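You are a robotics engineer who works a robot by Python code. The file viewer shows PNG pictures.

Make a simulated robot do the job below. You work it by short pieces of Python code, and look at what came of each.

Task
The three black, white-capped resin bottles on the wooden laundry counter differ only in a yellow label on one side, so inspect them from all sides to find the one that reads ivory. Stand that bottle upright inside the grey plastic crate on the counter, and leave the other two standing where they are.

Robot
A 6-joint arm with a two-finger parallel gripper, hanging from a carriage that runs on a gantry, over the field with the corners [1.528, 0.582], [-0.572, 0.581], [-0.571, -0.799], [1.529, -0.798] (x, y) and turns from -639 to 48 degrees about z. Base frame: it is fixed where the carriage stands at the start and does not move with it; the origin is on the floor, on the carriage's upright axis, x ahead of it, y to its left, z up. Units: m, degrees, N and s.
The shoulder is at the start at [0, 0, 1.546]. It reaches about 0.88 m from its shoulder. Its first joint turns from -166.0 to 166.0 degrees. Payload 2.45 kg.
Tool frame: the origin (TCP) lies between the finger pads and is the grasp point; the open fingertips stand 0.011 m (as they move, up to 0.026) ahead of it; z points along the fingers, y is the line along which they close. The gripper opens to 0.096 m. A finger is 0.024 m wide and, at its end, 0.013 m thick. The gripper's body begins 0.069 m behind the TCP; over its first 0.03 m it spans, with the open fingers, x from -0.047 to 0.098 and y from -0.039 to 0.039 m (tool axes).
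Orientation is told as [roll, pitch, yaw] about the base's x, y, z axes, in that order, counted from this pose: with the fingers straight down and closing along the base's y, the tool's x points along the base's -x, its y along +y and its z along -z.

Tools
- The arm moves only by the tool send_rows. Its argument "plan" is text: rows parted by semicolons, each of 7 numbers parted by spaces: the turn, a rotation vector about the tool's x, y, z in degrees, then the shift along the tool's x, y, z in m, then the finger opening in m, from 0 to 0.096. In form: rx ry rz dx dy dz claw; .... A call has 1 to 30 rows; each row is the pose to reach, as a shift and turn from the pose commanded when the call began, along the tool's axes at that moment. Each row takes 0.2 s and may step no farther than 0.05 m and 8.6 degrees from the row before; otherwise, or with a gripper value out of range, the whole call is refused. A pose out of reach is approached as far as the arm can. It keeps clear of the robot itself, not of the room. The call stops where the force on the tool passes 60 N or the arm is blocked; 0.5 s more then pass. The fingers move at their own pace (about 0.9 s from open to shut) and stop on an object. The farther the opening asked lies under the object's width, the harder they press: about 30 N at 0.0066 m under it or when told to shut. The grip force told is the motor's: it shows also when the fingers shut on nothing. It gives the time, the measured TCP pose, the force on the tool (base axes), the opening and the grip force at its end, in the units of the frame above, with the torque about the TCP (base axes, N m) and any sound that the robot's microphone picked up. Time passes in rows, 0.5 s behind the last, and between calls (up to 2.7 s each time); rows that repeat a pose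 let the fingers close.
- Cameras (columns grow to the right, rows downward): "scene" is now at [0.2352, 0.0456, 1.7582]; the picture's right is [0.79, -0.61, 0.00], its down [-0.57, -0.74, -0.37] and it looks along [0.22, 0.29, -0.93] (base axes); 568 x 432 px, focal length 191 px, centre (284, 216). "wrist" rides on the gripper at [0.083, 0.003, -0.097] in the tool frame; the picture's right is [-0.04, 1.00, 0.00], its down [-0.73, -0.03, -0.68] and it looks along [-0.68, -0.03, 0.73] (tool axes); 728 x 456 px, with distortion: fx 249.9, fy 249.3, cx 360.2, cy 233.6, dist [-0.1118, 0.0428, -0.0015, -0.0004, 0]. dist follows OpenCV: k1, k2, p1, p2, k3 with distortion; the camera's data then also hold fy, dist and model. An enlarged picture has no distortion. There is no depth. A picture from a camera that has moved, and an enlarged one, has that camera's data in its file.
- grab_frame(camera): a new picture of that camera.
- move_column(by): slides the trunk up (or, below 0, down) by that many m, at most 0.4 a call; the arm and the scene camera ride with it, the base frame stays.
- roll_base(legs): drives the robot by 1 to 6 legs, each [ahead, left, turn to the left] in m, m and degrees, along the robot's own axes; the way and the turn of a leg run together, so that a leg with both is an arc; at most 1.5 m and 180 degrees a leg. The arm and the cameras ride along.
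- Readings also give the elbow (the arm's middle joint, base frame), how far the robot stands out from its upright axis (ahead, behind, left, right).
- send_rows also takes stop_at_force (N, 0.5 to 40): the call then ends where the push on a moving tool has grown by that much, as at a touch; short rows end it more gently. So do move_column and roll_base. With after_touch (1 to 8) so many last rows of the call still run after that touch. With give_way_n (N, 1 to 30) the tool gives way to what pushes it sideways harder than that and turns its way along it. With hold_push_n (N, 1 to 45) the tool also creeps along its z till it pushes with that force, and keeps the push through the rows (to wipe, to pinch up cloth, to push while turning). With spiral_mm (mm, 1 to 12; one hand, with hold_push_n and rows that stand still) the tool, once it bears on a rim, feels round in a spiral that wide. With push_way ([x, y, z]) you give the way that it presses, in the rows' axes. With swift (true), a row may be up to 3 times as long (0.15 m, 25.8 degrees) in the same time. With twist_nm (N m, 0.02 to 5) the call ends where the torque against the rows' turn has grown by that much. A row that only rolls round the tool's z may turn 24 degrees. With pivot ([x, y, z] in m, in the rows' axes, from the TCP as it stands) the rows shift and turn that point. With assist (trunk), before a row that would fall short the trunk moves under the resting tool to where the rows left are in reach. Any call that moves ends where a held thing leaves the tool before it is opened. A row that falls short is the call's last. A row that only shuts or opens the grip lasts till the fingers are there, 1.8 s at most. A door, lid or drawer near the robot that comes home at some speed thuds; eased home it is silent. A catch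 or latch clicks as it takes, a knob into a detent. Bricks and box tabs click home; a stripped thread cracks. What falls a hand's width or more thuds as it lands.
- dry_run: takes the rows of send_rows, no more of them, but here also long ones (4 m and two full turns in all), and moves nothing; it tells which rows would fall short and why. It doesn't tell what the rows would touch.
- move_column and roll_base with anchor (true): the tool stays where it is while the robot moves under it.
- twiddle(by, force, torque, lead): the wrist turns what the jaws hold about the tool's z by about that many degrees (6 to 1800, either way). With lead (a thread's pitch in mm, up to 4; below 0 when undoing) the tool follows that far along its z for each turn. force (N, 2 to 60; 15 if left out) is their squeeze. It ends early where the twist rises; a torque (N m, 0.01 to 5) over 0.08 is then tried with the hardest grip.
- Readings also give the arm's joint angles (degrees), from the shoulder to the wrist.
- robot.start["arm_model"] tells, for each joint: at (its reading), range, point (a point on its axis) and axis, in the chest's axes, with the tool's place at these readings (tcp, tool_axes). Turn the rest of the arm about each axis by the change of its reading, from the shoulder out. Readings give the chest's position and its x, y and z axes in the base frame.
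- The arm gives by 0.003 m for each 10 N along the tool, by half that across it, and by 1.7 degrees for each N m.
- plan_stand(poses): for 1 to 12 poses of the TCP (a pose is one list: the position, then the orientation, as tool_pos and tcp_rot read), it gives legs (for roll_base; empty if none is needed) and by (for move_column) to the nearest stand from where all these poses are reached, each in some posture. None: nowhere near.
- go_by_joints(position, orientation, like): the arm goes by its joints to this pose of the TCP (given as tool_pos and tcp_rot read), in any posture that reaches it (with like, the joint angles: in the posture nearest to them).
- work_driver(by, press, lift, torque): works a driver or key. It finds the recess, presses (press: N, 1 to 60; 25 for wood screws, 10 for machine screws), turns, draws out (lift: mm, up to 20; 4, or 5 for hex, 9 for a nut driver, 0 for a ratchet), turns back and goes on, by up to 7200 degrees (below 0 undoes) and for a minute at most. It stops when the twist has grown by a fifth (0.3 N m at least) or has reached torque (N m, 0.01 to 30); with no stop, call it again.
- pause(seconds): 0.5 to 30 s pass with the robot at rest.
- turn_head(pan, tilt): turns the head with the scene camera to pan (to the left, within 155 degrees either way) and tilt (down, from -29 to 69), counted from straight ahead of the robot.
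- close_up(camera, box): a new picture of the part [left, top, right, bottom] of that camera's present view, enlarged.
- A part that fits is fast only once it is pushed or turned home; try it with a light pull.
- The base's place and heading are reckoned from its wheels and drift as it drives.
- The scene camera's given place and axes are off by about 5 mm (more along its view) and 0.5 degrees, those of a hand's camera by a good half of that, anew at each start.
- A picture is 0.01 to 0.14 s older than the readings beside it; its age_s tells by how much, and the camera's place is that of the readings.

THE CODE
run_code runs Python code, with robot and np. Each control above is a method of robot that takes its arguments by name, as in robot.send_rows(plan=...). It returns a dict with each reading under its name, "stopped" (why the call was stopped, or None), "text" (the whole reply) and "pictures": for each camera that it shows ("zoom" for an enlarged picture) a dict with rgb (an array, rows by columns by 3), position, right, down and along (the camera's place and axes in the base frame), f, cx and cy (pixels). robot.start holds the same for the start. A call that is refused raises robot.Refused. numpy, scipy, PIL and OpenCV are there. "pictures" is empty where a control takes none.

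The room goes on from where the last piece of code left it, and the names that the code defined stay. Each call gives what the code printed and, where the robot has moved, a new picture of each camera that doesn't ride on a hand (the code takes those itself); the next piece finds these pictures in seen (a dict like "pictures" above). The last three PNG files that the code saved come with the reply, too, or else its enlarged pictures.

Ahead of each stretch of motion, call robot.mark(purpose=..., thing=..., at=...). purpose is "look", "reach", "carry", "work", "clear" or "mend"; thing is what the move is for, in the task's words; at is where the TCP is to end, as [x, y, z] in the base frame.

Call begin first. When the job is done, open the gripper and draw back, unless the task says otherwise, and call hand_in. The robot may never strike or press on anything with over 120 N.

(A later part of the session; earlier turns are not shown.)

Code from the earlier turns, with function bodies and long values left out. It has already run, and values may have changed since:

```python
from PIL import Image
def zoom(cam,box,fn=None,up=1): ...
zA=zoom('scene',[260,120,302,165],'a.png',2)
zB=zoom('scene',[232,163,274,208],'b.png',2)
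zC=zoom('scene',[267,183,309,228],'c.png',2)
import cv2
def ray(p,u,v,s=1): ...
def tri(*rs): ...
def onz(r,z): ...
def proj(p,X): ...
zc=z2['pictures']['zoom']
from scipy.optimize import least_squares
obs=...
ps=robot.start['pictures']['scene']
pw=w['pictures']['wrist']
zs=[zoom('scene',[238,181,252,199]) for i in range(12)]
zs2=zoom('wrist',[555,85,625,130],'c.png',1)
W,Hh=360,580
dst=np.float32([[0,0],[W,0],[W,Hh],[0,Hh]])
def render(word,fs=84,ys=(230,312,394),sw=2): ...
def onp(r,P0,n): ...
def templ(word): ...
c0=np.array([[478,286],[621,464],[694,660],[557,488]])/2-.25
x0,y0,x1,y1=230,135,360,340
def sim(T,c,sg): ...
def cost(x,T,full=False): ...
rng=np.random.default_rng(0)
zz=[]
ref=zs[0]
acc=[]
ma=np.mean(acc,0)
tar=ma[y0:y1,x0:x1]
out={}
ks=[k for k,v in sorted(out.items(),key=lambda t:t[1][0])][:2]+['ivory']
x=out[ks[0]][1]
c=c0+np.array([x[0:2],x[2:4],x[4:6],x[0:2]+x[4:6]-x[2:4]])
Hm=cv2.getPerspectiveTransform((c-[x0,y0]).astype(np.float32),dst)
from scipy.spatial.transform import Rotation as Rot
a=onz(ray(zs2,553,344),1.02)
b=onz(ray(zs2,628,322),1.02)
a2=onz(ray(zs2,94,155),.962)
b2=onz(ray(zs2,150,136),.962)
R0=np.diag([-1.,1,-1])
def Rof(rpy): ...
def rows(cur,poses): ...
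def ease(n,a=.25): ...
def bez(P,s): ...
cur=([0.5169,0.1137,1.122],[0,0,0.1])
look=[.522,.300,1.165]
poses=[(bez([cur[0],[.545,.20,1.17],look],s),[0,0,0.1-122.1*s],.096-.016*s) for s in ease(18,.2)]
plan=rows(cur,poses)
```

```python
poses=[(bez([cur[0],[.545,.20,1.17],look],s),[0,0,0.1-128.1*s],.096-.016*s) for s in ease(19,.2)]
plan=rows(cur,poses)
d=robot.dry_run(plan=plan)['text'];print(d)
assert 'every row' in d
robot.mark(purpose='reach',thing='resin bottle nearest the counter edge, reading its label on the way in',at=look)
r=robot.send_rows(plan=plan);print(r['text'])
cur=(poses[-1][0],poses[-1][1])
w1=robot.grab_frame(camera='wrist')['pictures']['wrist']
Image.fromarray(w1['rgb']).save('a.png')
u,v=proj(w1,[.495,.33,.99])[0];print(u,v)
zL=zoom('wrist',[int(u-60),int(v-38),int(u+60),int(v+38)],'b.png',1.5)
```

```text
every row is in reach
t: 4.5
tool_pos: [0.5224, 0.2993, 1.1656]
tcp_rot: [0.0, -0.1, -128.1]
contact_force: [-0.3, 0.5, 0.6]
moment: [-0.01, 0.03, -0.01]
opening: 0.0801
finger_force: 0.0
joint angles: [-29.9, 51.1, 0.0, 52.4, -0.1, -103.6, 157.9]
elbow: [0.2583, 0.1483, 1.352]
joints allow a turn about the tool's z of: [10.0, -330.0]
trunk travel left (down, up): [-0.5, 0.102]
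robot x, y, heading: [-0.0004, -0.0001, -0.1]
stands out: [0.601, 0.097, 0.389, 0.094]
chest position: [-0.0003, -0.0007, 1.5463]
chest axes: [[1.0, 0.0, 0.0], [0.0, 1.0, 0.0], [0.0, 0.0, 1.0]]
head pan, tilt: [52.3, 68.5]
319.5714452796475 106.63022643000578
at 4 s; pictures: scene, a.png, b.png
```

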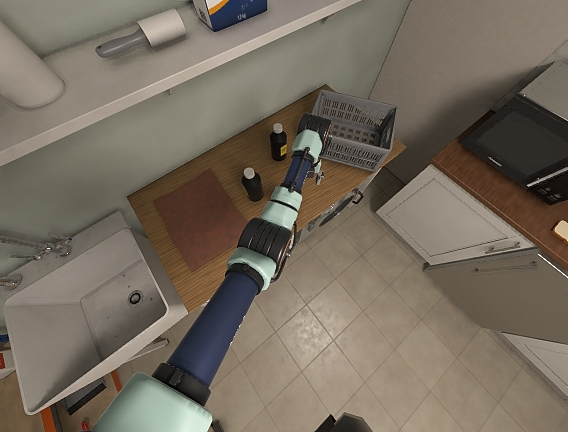

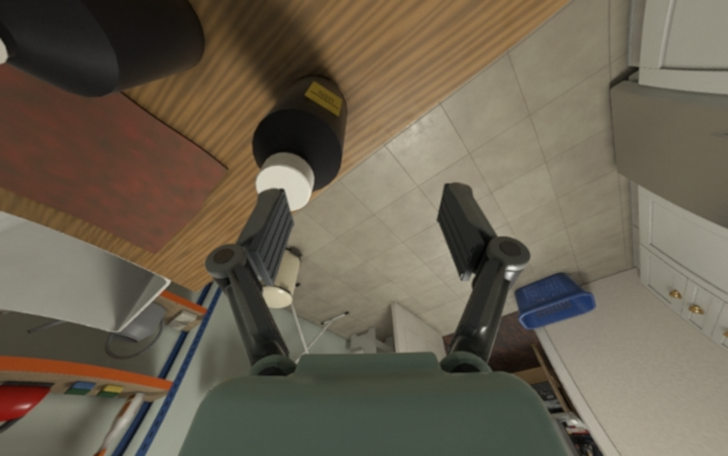

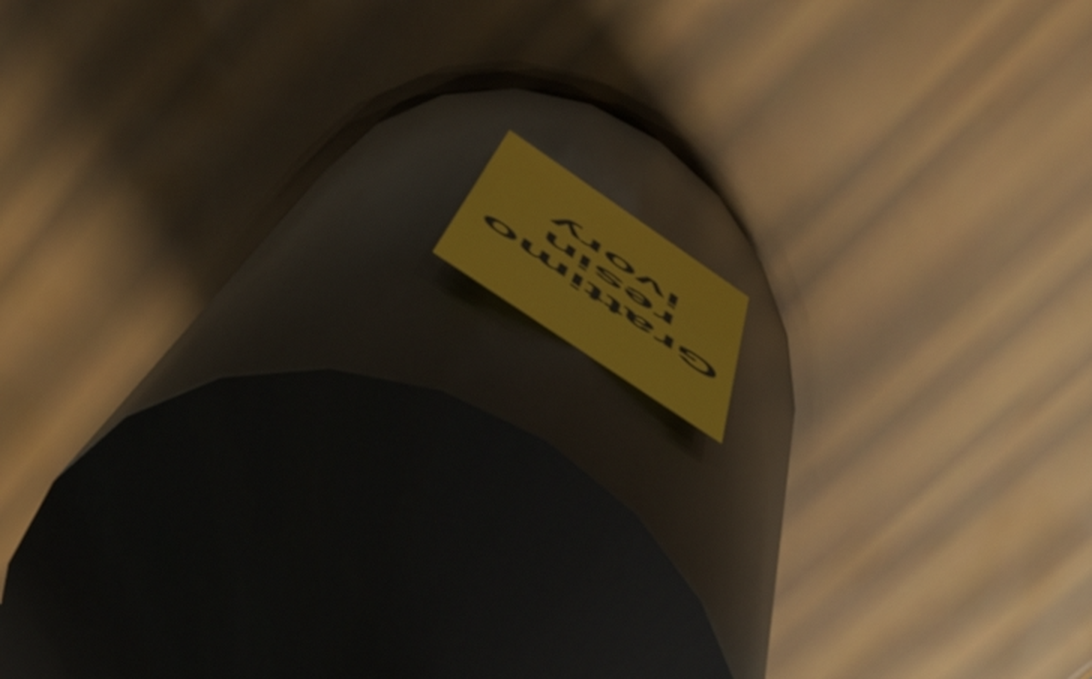

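```python
zK=zoom('wrist',[225,130,345,225],'a.png',1.5)
Hm=cv2.getPerspectiveTransform(np.float32([[722,443],[433,252],[510,129],[749,298]])/1.5,dst)
Image.fromarray(np.clip(cv2.warpPerspective(zL['rgb'],Hm,(W,Hh),flags=cv2.INTER_CUBIC)*1.8,0,255).astype(np.uint8)).save('b.png')
print(tri(ray(zL,722,443,1.5),ray(zs2,553,344)),tri(ray(zL,749,298,1.5),ray(zs2,94,155)))
print({k:v for k,v in zK.items() if k!='rgb'})
```

```text
(array([0.507 , 0.3189, 1.0114]), [0.0041, 0.0041]) (array([0.5069, 0.3192, 0.9506]), [0.0042, 0.0042])
{'position': array([0.5761, 0.3628, 1.2609]), 'right': array([ 7.632e-01, -6.461e-01,  5.000e-04]), 'down': array([-0.4736, -0.5591,  0.6806]), 'along': array([-0.4394, -0.5196, -0.7328]), 'f': 1135.0, 'cx': 719.4, 'cy': 492.6, 'age_s': 0.034}
at 4 s; pictures: a.png, b.png
```

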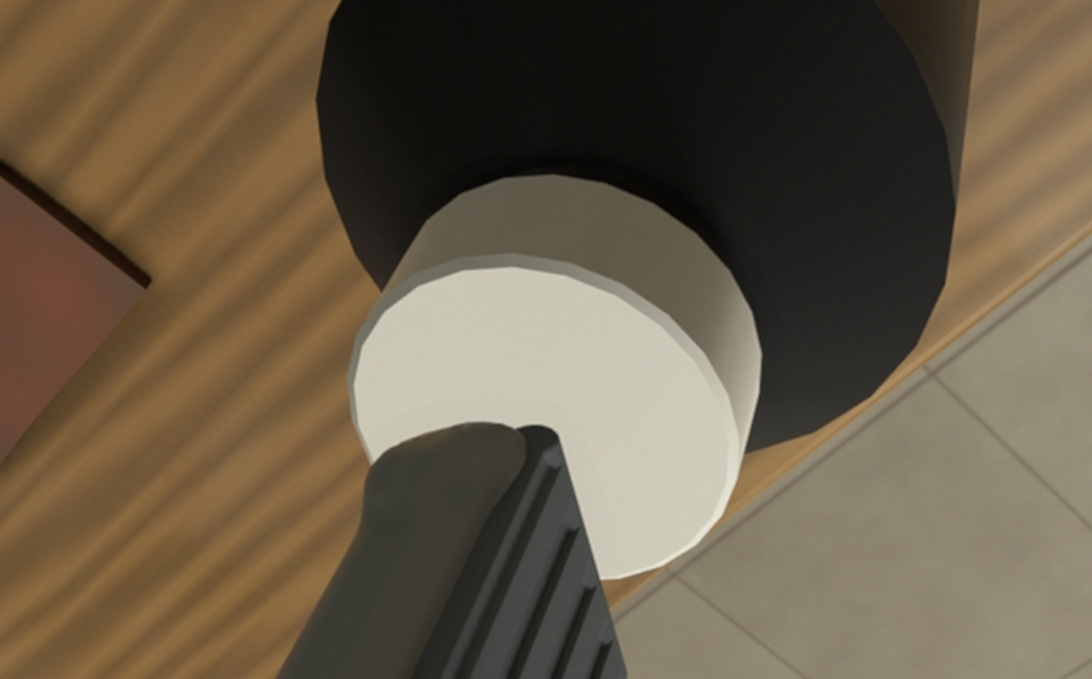

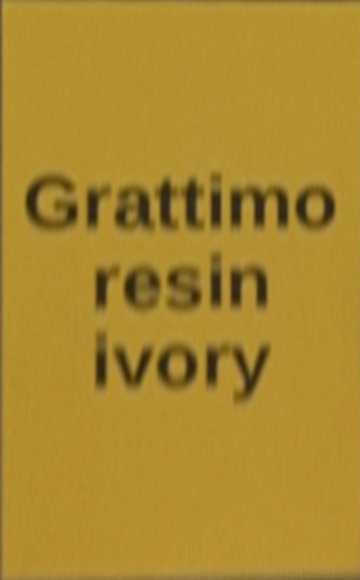

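```python
zM=zoom('scene',[232,212,272,248],'a.png',1)
zF=zoom('wrist',[240,160,500,300],'b.png',1.5)
zK0=None
Rw0=Rof([0,0,0.1]);Rw1=Rof(r['tcp_rot']);P1=np.array(r['tool_pos'])
print(Rw0.T@(pw['position']-np.array([0.5169,0.1137,1.122])),Rw1.T@(w1['position']-P1))
print(Rw0.T@pw['along'],Rw1.T@w1['along'])
capw=[(349,385),(385,296),(440,264),(510,254),(580,266),(660,309),(710,362),(739,430),(727,510),(690,555)]
capb=[(428,220),(505,179),(555,174),(605,184),(690,229),(732,274)]
def circ(p,pts,z,s):
    X=np.array([onz(ray(p,*q,s),z)[:2] for q in pts])
    f=least_squares(lambda x:np.linalg.norm(X-x[:2],axis=1)-x[2],[*X.mean(0),.02]);return f.x.round(4)
for z in (1.085,1.09,1.095,1.1,1.105):
    print(z,circ(zK,capw,z,1.5),circ(zC,obs['C'][1]['cap'],z,2),circ(zK,capb,z-.02,1.5))
```

```text
[ 0.08349586  0.00244573 -0.0966    ] [ 0.08293874  0.00307663 -0.0954449 ]
[-0.67775167 -0.02828294  0.7348    ] [-0.67873699 -0.02516741  0.73398574]
1.085 [0.4544 0.3182 0.0232] [0.467  0.3216 0.0211] [0.4542 0.3183 0.0233]
1.09 [0.4578 0.3195 0.0225] [0.4653 0.3195 0.0209] [0.4575 0.3196 0.0225]
1.095 [0.4613 0.3208 0.0218] [0.4635 0.3175 0.0208] [0.4604 0.3206 0.0221]
1.1 [0.4647 0.322  0.0212] [0.4619 0.3154 0.0206] [0.4636 0.3218 0.0214]
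1.105 [0.4682 0.3233 0.0205] [0.4601 0.3134 0.0205] [0.4668 0.3229 0.0208]
at 4 s; pictures: a.png, b.png
```

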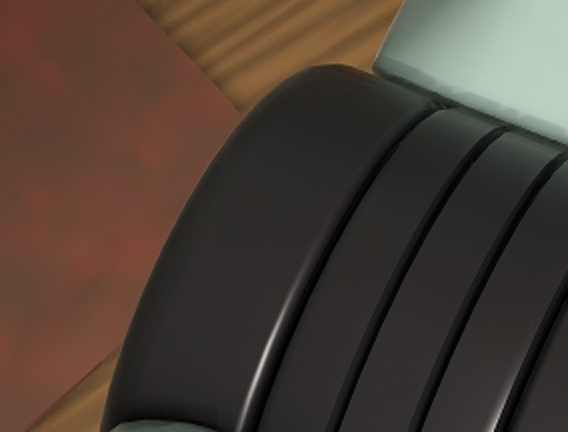

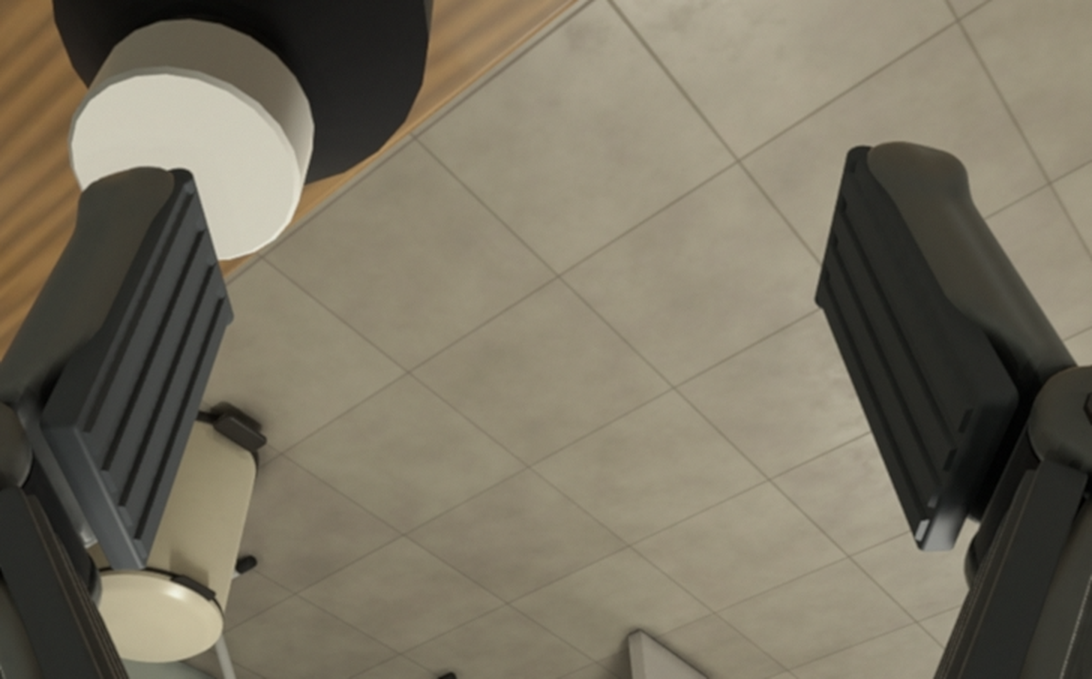

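```python
def tool_ray(p,u,v,s,P,Rw):
    o,d=ray(p,u,v,s);return Rw.T@(o-P),Rw.T@d
for ql,qr in [((192,173),(849,150)),((233,318),(815,300))]:
    (o,dl),(o,dr)=tool_ray(zF,*ql,1.5,P1,Rw1),tool_ray(zF,*qr,1.5,P1,Rw1)
    dl=dl/dl[2];dr=dr/dr[2];t=.0801/(dr[1]-dl[1]);print(o+t*dl,o+t*dr)
```

```text
[ 0.01638275 -0.03757562  0.01096158] [0.0166018  0.04252438 0.01096158]
[-0.00708377 -0.03764749  0.01090029] [-0.00687861  0.04245251  0.01090029]
at 4 s; pictures: none, as the robot has not moved
```

```python
G=[.462,.3195,1.095]
poses=[(bez([cur[0],[.470,.317,1.165],[.462,.3195,1.165],[.462,.3195,1.14],G],s),[0,0,-128],.08-.012*s) for s in ease(9,.3)]
plan=rows(cur,poses)
d=robot.dry_run(plan=plan)['text'];print(d)
assert 'every row' in d
robot.mark(purpose='reach',thing='ivory resin bottle',at=G)
r=robot.send_rows(plan=plan);print(r['text'])
cur=(poses[-1][0],poses[-1][1])
w2=robot.grab_frame(camera='wrist')['pictures']['wrist']
Image.fromarray(w2['rgb']).save('a.png')
zG=zoom('wrist',[250,130,480,290],'b.png',1.5)
```

```text
every row is in reach
t: 6.7
tool_pos: [0.4617, 0.3186, 1.0954]
tcp_rot: [0.1, -0.1, -128.1]
contact_force: [0.6, 0.7, -0.2]
moment: [0.0, 0.01, -0.02]
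opening: 0.0683
finger_force: 0.0
joint angles: [-34.7, 39.8, 0.0, 60.6, -0.1, -100.4, 162.7]
elbow: [0.2116, 0.1458, 1.2955]
joints allow a turn about the tool's z of: [10.0, -330.0]
trunk travel left (down, up): [-0.5, 0.102]
robot x, y, heading: [-0.0004, -0.0001, -0.1]
stands out: [0.54, 0.097, 0.408, 0.096]
chest position: [-0.0003, -0.0007, 1.5463]
chest axes: [[1.0, 0.0, 0.0], [0.0, 1.0, 0.0], [0.0, 0.0, 1.0]]
head pan, tilt: [52.3, 68.5]
at 7 s; pictures: scene, a.png, b.png
```

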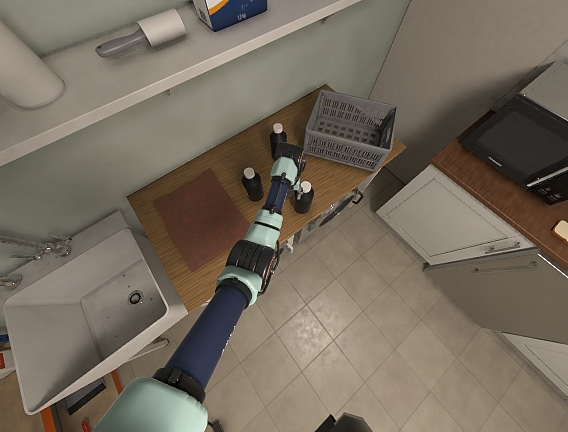

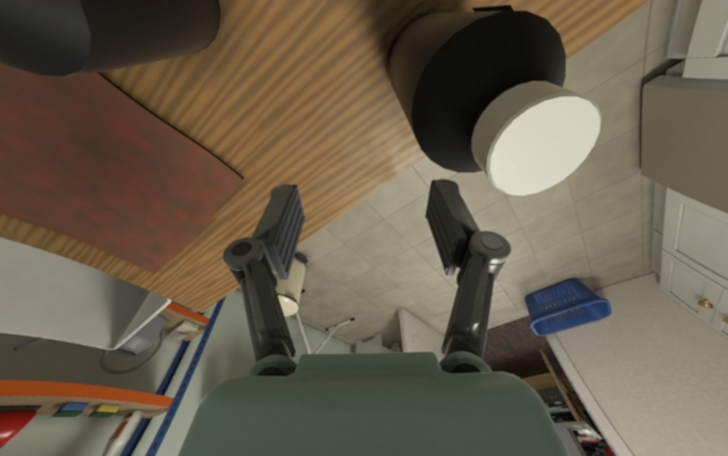

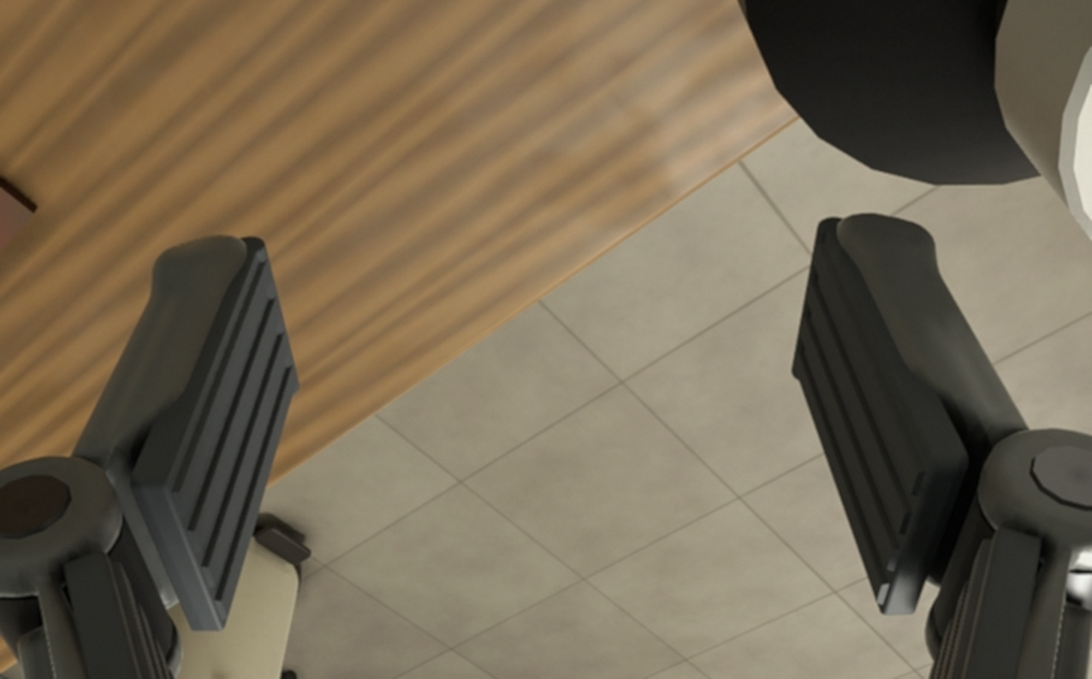

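```python
w3=robot.grab_frame(camera='wrist')['pictures']['wrist']
print(np.abs(w3['rgb'].astype(float)-w2['rgb']).mean())
zG=zoom('wrist',[370,0,640,210],'a.png',1.5)
zS=zoom('scene',[282,175,324,220],'b.png',2)
zT=zoom('scene',[225,110,345,230],'c.png',1.5)
```

```text
7.737191536533642
at 7 s; pictures: a.png, b.png, c.png
```

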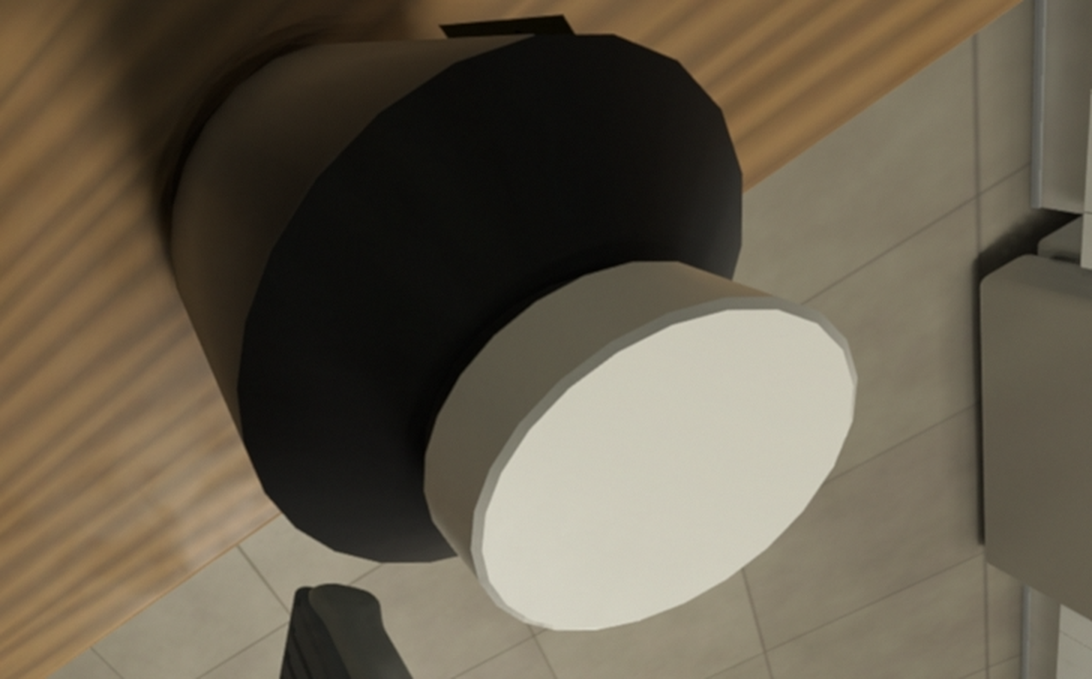

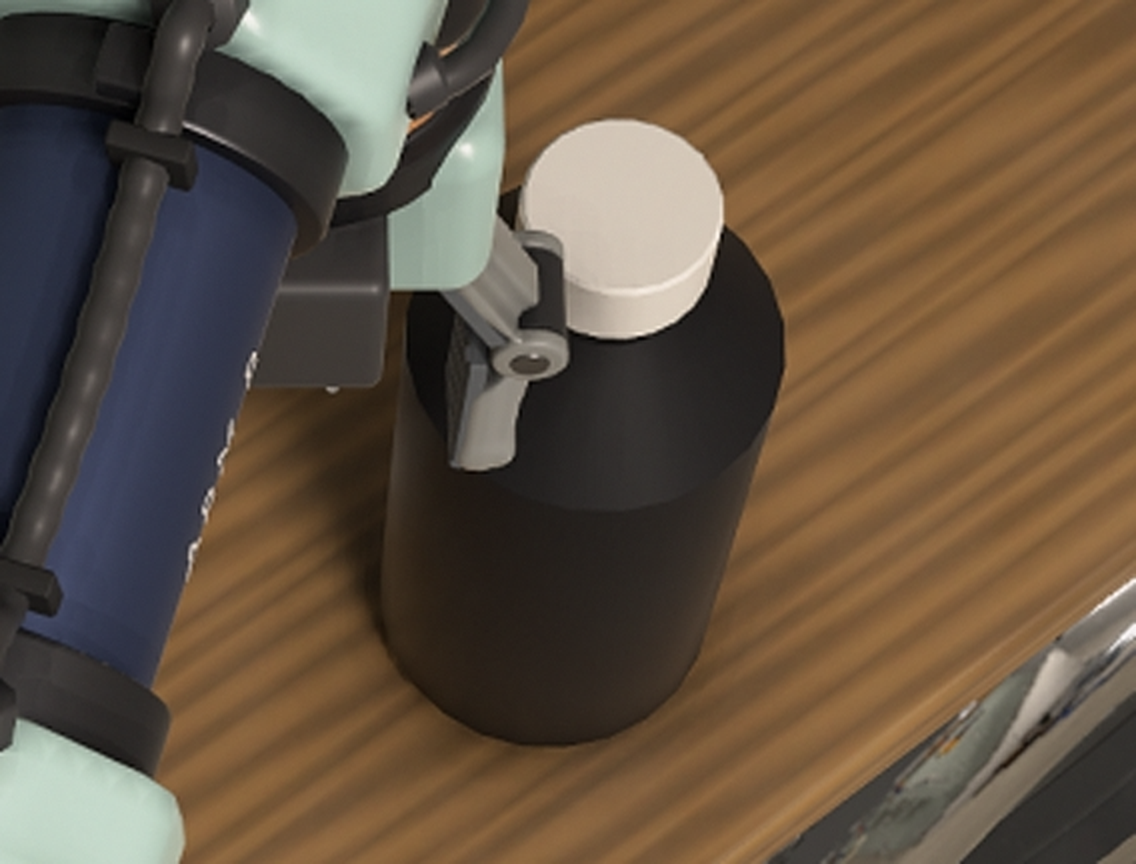

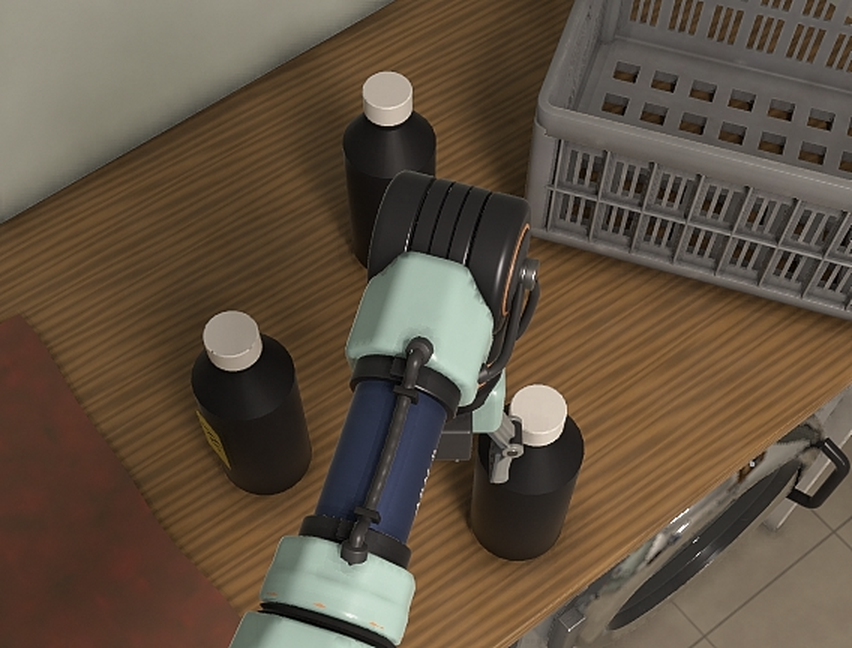

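```python
cw_=[(472,545),(490,470),(560,380),(680,315),(770,297),(835,322),(857,380),(820,480),(700,590),(580,631),(500,603)]
cs_=[(524,200),(560,140),(620,119),(690,143),(723,205),(690,272),(620,294)]
def corr(p,rpy):
    q=dict(p);q['position']=np.array(p['position'])+Rof(rpy)@np.array([-.0045,-.0024,.0045]);return q
for z in (1.094,1.098,1.102):
    print(z,circ(corr(zG,r['tcp_rot']),cw_,z,1.5),circ(zS,cs_,z,2))
print('bottom',circ(zS,[(385,620),(420,700),(490,738),(550,745),(620,732),(680,685)],.902,2))
def capc(p):
    g=p['rgb'].astype(float).mean(2)[70:210,470:620];mk=g>.85*np.percentile(g,90);yy,xx=np.nonzero(mk);return xx.mean(),yy.mean(),mk.sum()
print(capc(w2),capc(w3),capc(robot.grab_frame(camera='wrist')['pictures']['wrist']))
print(onz(ray(zT,388,93,1.5),1.098),onz(ray(zT,231,335,1.5),1.098))
print(onz(ray(zA,507,127,2),1.098),onz(ray(zB,490,169,2),1.098))
```

```text
1.094 [0.54   0.3011 0.0214] [0.5434 0.3021 0.0206]
1.098 [0.5387 0.3044 0.0205] [0.5415 0.3006 0.0205]
1.102 [0.5375 0.3077 0.0196] [0.5397 0.2991 0.0204]
bottom [0.5419 0.3011 0.0415]
(np.float64(73.88366013071895), np.float64(75.22522875816993), np.int64(7650)) (np.float64(73.89928057553956), np.float64(75.23178548070635), np.int64(7645)) (np.float64(73.88139139531843), np.float64(75.22087092977638), np.int64(7647))
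[0.6372 0.6113 1.098 ] [0.3987 0.4918 1.098 ]
[0.639  0.6145 1.098 ] [0.3996 0.4926 1.098 ]
at 7 s; pictures: none, as the robot has not moved
```

```python
Cc=np.array([.540,.303]);G=[.5388,.3015,1.096]
ctrl=[cur[0],[.458,.321,1.165],[.458,.321,1.165],[.545,.300,1.165],[.5388,.3015,1.165],G]
def pose_at(s):
    k=np.clip((s-.15)/.6,0,1);k=k*k*(3-2*k)
    return (bez(ctrl,s),[0,10*k,-128],.068+.006*k)
def clearance(p,rpy,o):
    pts=np.array([[x,sg*y,z] for x in(-.012,0,.012) for sg in(-1,1) for y,z in((o/2,.021),(o/2+.013,.021),(o/2,0),(o/2+.018,0),(o/2+.025,-.015))])
    X=p+pts@Rof(rpy).T;rr=np.linalg.norm(X[:,:2]-Cc,axis=1)
    return np.min(np.hypot(np.maximum(rr-.021,0),np.maximum(X[:,2]-1.098,0)))
print([round(clearance(*pose_at(s)),3) for s in np.linspace(0,1,21)])
poses=[pose_at(s) for s in ease(12,.2)]
plan=rows(cur,poses)
print(robot.dry_run(plan=plan)['text'])
print(robot.dry_run(plan=rows(cur,poses+[([.541,.303,1.2],[0,10,-128],.03),([.548,.306,1.315],[0,10,-128],.03)]))['text'])
```

```text
[np.float64(0.009), np.float64(0.013), np.float64(0.014), np.float64(0.02), np.float64(0.025), np.float64(0.03), np.float64(0.034), np.float64(0.038), np.float64(0.04), np.float64(0.041), np.float64(0.041), np.float64(0.04), np.float64(0.039), np.float64(0.037), np.float64(0.034), np.float64(0.03), np.float64(0.026), np.float64(0.021), np.float64(0.017), np.float64(0.016), np.float64(0.016)]
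every row is in reach
every row is in reach
at 7 s; pictures: scene
```

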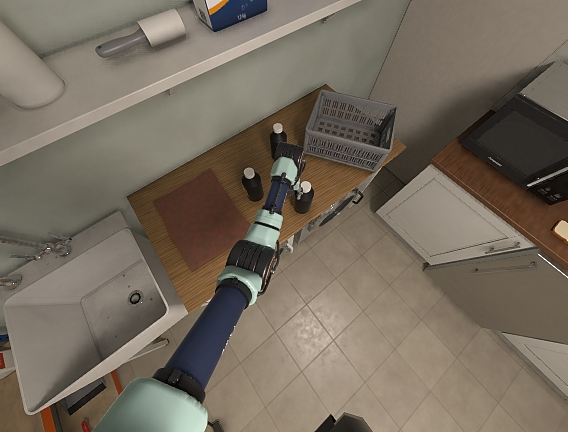

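```python
poses=[pose_at(s) for s in ease(13,.25)]
robot.mark(purpose='mend',thing='ivory resin bottle, which now stands 8 cm from where it was measured',at=G)
r=robot.send_rows(plan=rows(cur,poses));print(r['text'])
cur=(poses[-1][0],poses[-1][1])
w4=robot.grab_frame(camera='wrist')['pictures']['wrist']
Image.fromarray(w4['rgb']).save('a.png')
zG=zoom('wrist',[250,130,480,290],'b.png',1.5)
zS=zoom('scene',[282,170,330,220],'c.png',1.5)
```

```text
t: 9.9
tool_pos: [0.5381, 0.3009, 1.0965]
tcp_rot: [-0.1, 9.8, -128.1]
contact_force: [-0.7, 0.5, 0.4]
moment: [0.03, -0.02, 0.01]
opening: 0.0735
finger_force: 0.0
joint angles: [-27.7, 44.9, 0.0, 50.6, 4.1, -86.6, 155.8]
elbow: [0.2428, 0.1253, 1.3193]
joints allow a turn about the tool's z of: [10.0, -320.0]
trunk travel left (down, up): [-0.5, 0.102]
robot x, y, heading: [-0.0004, -0.0001, -0.1]
stands out: [0.605, 0.097, 0.374, 0.094]
chest position: [-0.0003, -0.0007, 1.5463]
chest axes: [[1.0, 0.0, 0.0], [0.0, 1.0, 0.0], [0.0, 0.0, 1.0]]
head pan, tilt: [52.3, 68.5]
at 10 s; pictures: scene, a.png, b.png, c.png
```

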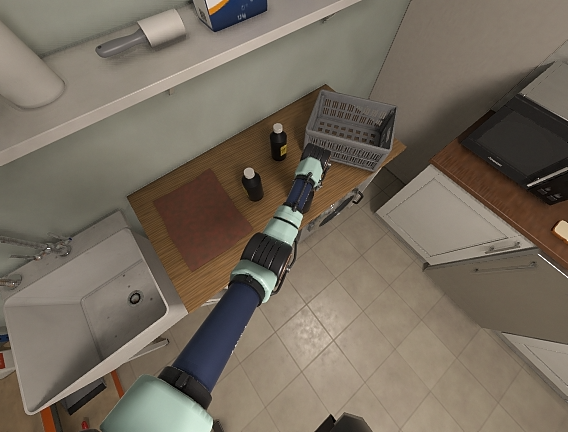

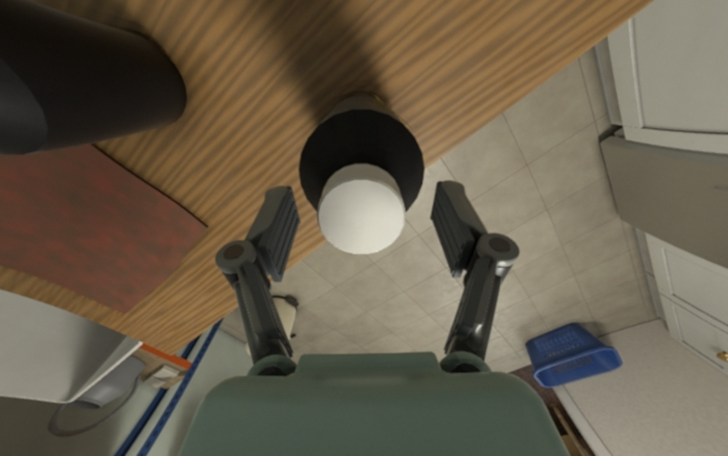

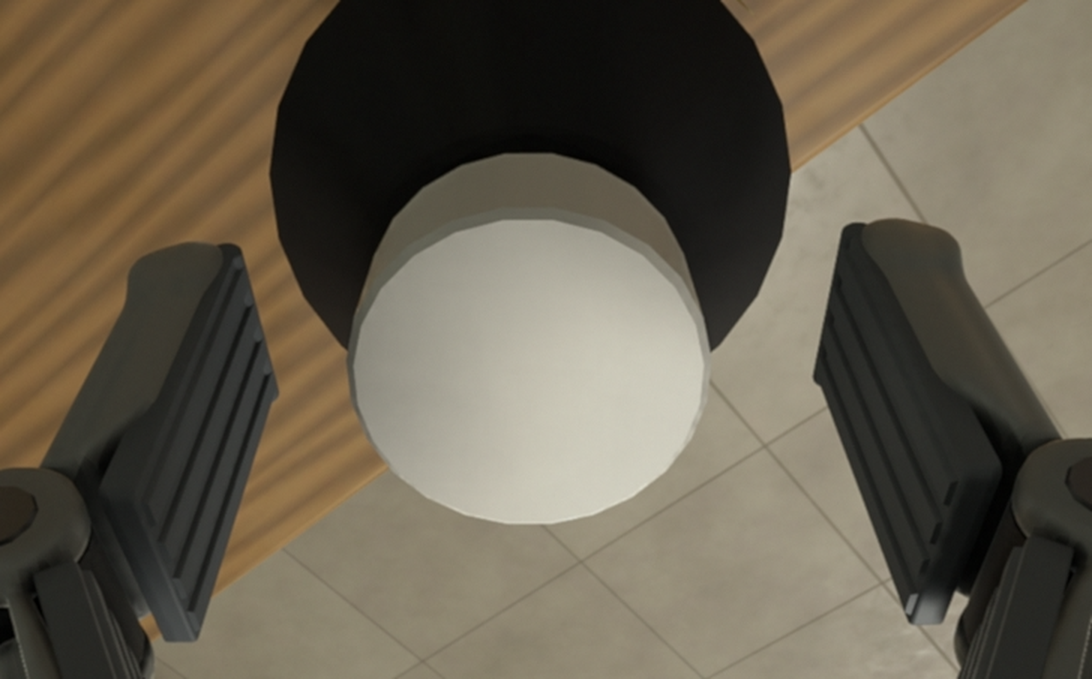

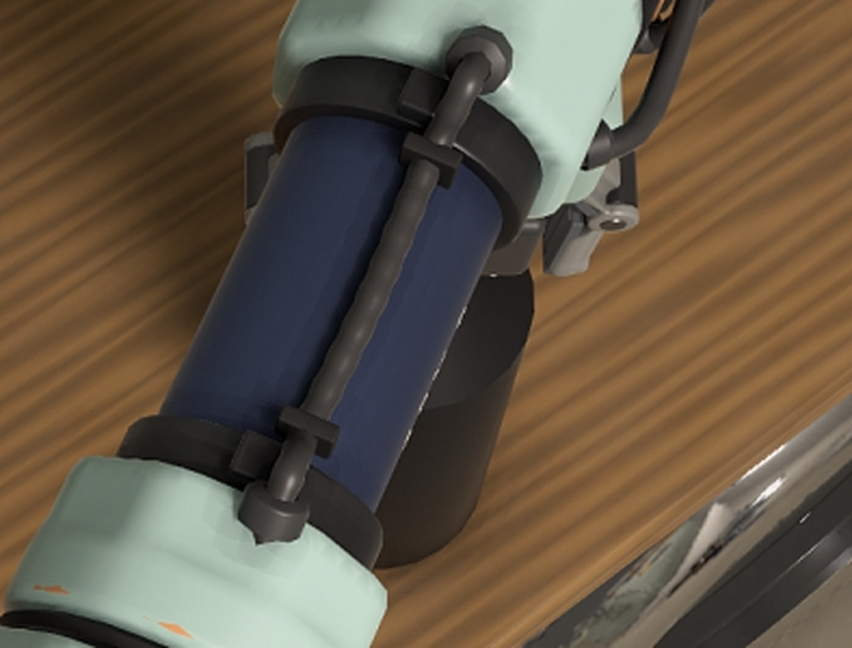

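```python
cw_=[(347,360),(372,283),(430,228),(530,207),(620,222),(685,280),(711,365),(690,445),(630,500),(535,524),(430,500),(372,440)]
for z in (1.094,1.097,1.1):
    c=circ(corr(zG,r['tcp_rot']),cw_,z,1.5)
    print(z,c,(Rof(r['tcp_rot']).T@(np.r_[c[:2],z-.01]-r['tool_pos'])).round(4))
zc2=zoom('scene',[290,75,420,195],'a.png',1.5)
print(np.abs(zc2['rgb'][:250].astype(float)-zc['rgb'][:250]).mean())
```

```text
1.094 [0.5372 0.3041 0.0215] [-0.0002 -0.0027  0.0127]
1.097 [0.5383 0.3054 0.0209] [ 0.002  -0.0026  0.01  ]
1.1 [0.5394 0.3067 0.0203] [ 0.0042 -0.0025  0.0073]
1.1871338028169014
at 10 s; pictures: a.png
```

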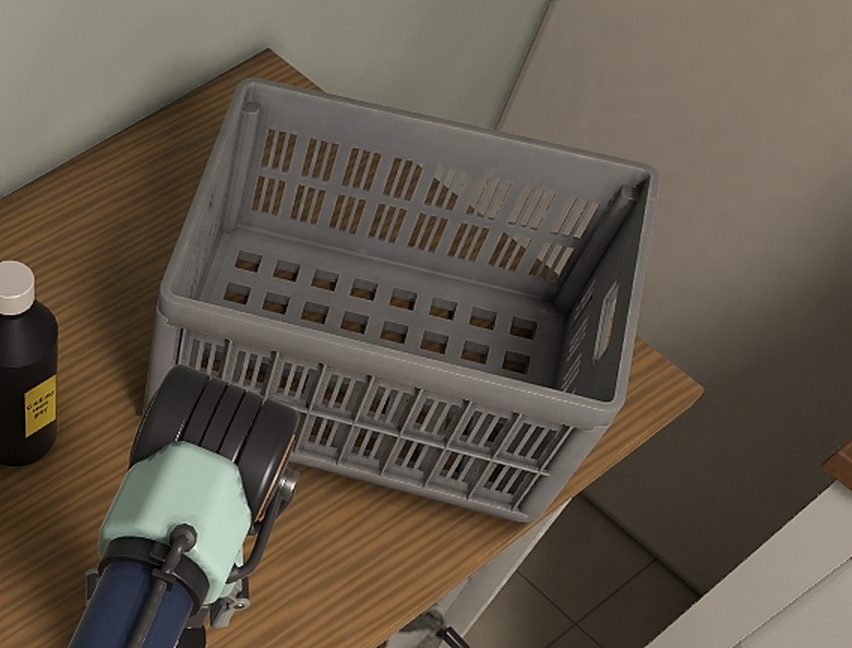

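```python
G=[.5380,.3045,1.0955];O=[0,10,-128]
robot.mark(purpose='reach',thing='ivory resin bottle',at=G)
r=robot.send_rows(plan=rows(cur,[(G,O,.055),(G,O,0.0)]));print(r['text'])
cur=(G,O)
w5=robot.grab_frame(camera='wrist')['pictures']['wrist']
zG=zoom('wrist',[250,130,480,290],'b.png',1.5)
```

```text
t: 11.1
tool_pos: [0.5385, 0.3045, 1.0958]
tcp_rot: [0.2, 9.9, -127.9]
contact_force: [-0.6, -0.5, 2.6]
moment: [-0.09, -0.04, 0.0]
opening: 0.0422
finger_force: 29.0
joint angles: [-28.1, 45.2, 0.0, 50.3, 3.8, -86.4, 156.1]
elbow: [0.2456, 0.1288, 1.3231]
joints allow a turn about the tool's z of: [10.0, -320.0]
trunk travel left (down, up): [-0.5, 0.102]
robot x, y, heading: [-0.0004, -0.0001, -0.1]
stands out: [0.604, 0.097, 0.378, 0.094]
chest position: [-0.0003, -0.0007, 1.5463]
chest axes: [[1.0, 0.0, 0.0], [0.0, 1.0, 0.0], [0.0, 0.0, 1.0]]
head pan, tilt: [52.3, 68.5]
at 11 s; pictures: scene, b.png
```

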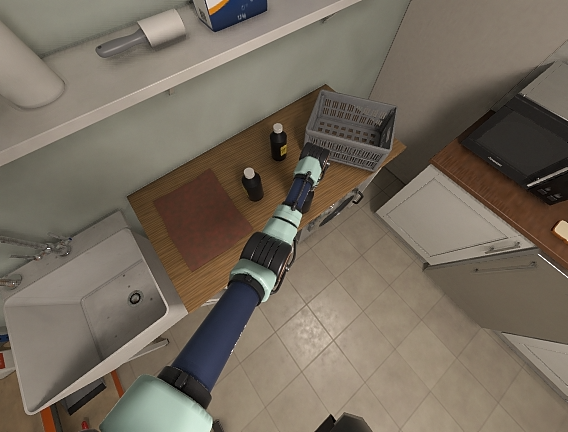

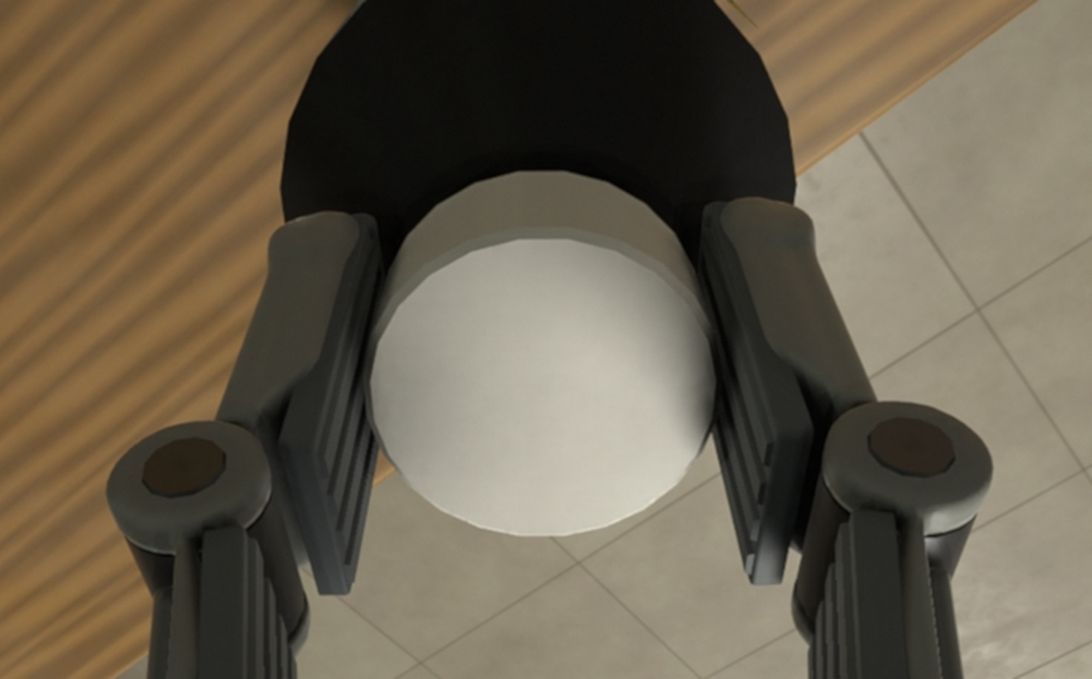

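```python
U=[.546,.310,1.32]
poses=[(bez([G,[.538,.3045,1.2],U],s),O,0.0) for s in ease(10,.35)]
plan=rows(cur,poses)
d=robot.dry_run(plan=plan)['text'];print(d)
assert 'every row' in d
robot.mark(purpose='carry',thing='ivory resin bottle',at=U)
r=robot.send_rows(plan=plan);print(r['text'])
cur=(U,O)
zG=zoom('wrist',[250,130,480,290],'b.png',1.5)
zS=zoom('scene',[260,80,420,230],'c.png',1.5)
```

```text
every row is in reach
t: 13.7
tool_pos: [0.5469, 0.3102, 1.3188]
tcp_rot: [-0.1, 10.0, -128.0]
contact_force: [1.1, -1.1, -11.0]
moment: [-0.07, -0.03, -0.02]
opening: 0.0415
finger_force: 27.4
joint angles: [-28.2, 59.0, 0.0, 65.5, 4.4, -115.2, 158.4]
elbow: [0.2838, 0.1507, 1.3967]
joints allow a turn about the tool's z of: [0.0, 0.0]
trunk travel left (down, up): [-0.5, 0.102]
robot x, y, heading: [-0.0004, -0.0001, -0.1]
stands out: [0.613, 0.095, 0.384, 0.094]
chest position: [-0.0007, -0.001, 1.5463]
chest axes: [[1.0, 0.0, -0.0006], [0.0, 1.0, -0.0004], [0.0006, 0.0004, 1.0]]
head pan, tilt: [52.3, 68.5]
at 14 s; pictures: scene, b.png, c.png
```

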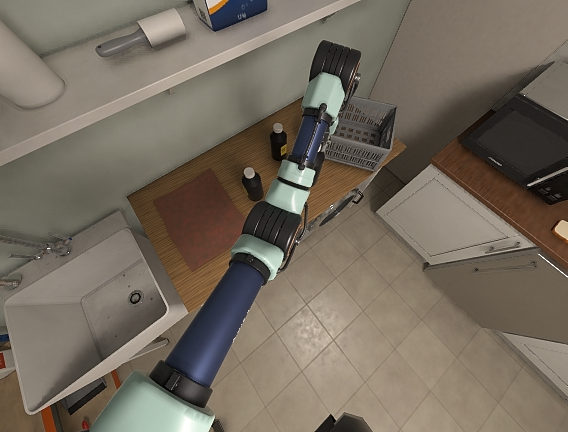

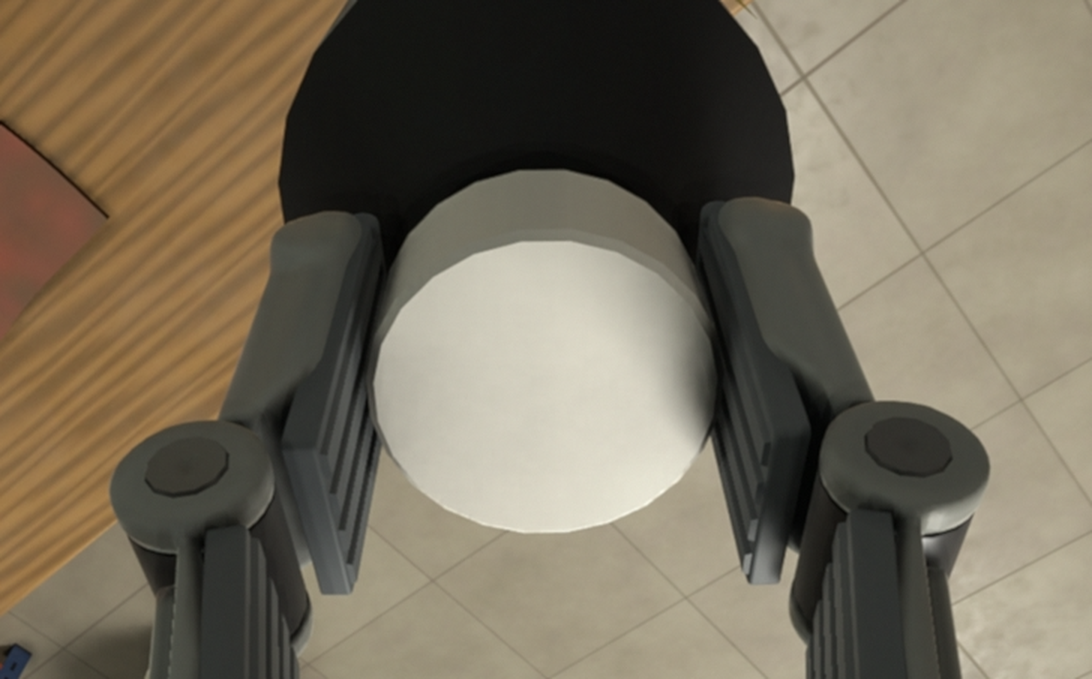

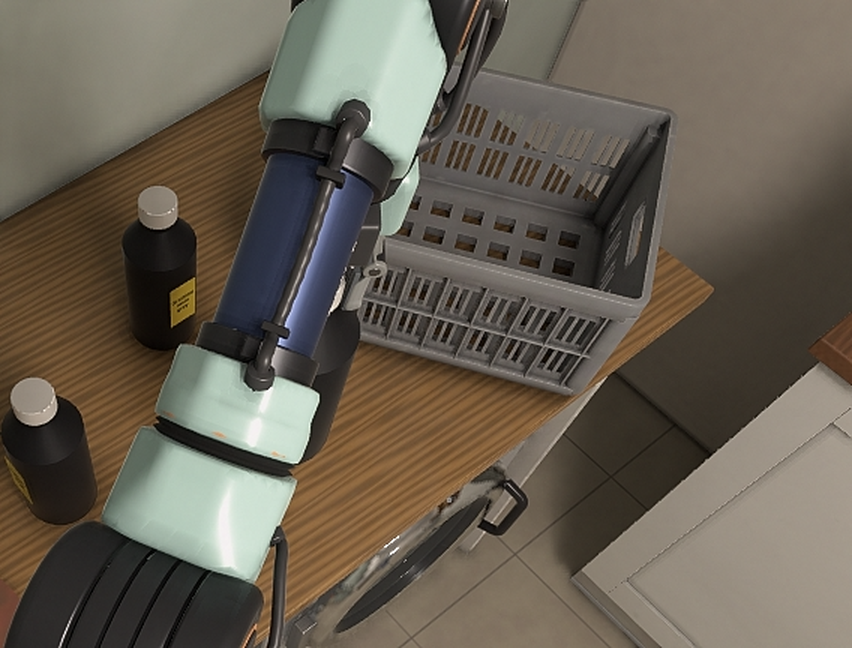

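```python
zS=zoom('scene',[0,0,240,180],'c.png',2)
for q in [(60,50),(100,36),(0,153),(172,80),(340,3),(170,94)]:
    rr=ray(ps,*q);print(q,onp(rr,np.array([0,.885,0]),np.array([0,1.,0])).round(3),onz(rr,1.35),onz(rr,1.45))
```

```text
(60, 50) [0.129 0.885 1.446] [0.096  1.1418 1.35  ] [0.1301 0.8733 1.45  ]
(100, 36) [0.234 0.885 1.445] [0.234  1.1405 1.35  ] [0.2343 0.8723 1.45  ]
(0, 153) [-0.21   0.885  1.286] [-0.1495  0.7714  1.35  ] [-0.0552  0.5936  1.45  ]
(172, 80) [0.354 0.885 1.278] [0.3359 0.7594 1.35  ] [0.3112 0.5845 1.45  ]
(340, 3) [1.217 0.885 1.287] [1.0861 0.7731 1.35  ] [0.8777 0.5949 1.45  ]
(170, 94) [0.321 0.885 1.238] [0.3028 0.7041 1.35  ] [0.2862 0.5428 1.45  ]
at 14 s; pictures: c.png
```

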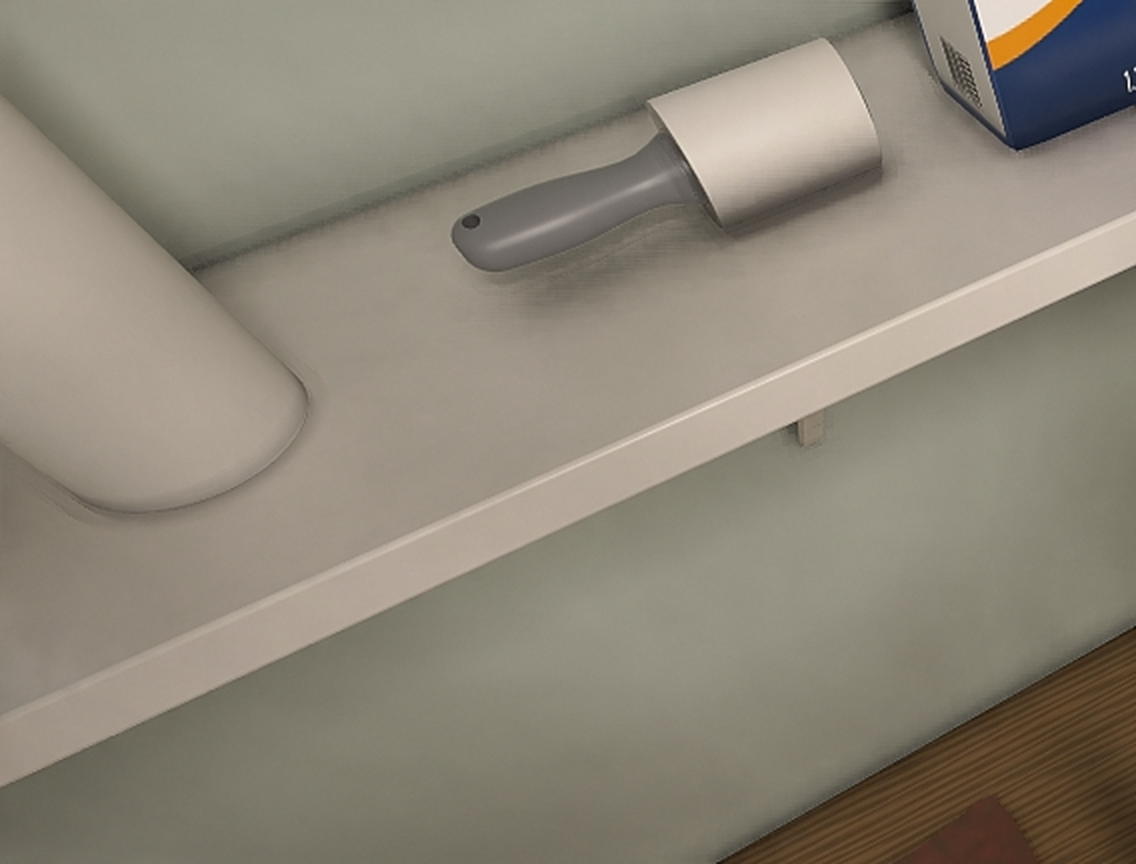

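```python
robot.mark(purpose='carry',thing='ivory resin bottle to the grey plastic crate',at=[.97,.43,1.319])
r=robot.roll_base(legs=[[.423,.121,0]]);print(r['text'])
w6=robot.grab_frame(camera='wrist')['pictures']['wrist']
Image.fromarray(w6['rgb']).save('a.png')
s6=robot.grab_frame(camera='scene')['pictures']['scene']
u,v=proj(s6,[.975,.45,1.05])[0]
zS=zoom('scene',[int(u-100),int(v-76),int(u+100),int(v+76)],'c.png',2)
```

```text
t: 16.5
tool_pos: [0.9694, 0.4282, 1.3194]
tcp_rot: [0.0, 10.1, -128.2]
contact_force: [-0.2, 0.3, -11.0]
moment: [-0.04, 0.01, 0.0]
opening: 0.0415
finger_force: 27.7
joint angles: [-28.2, 59.1, 0.0, 65.4, 4.4, -115.2, 158.4]
elbow: [0.7046, 0.2715, 1.3958]
trunk travel left (down, up): [-0.5, 0.102]
robot x, y, heading: [0.4224, 0.1185, -0.1]
stands out: [0.613, 0.095, 0.384, 0.094]
chest position: [0.4203, 0.1203, 1.5468]
chest axes: [[1.0, -0.0029, -0.0007], [0.0029, 1.0, -0.0004], [0.0007, 0.0004, 1.0]]
head pan, tilt: [52.3, 68.5]
at 16 s; pictures: scene, a.png, c.png
```

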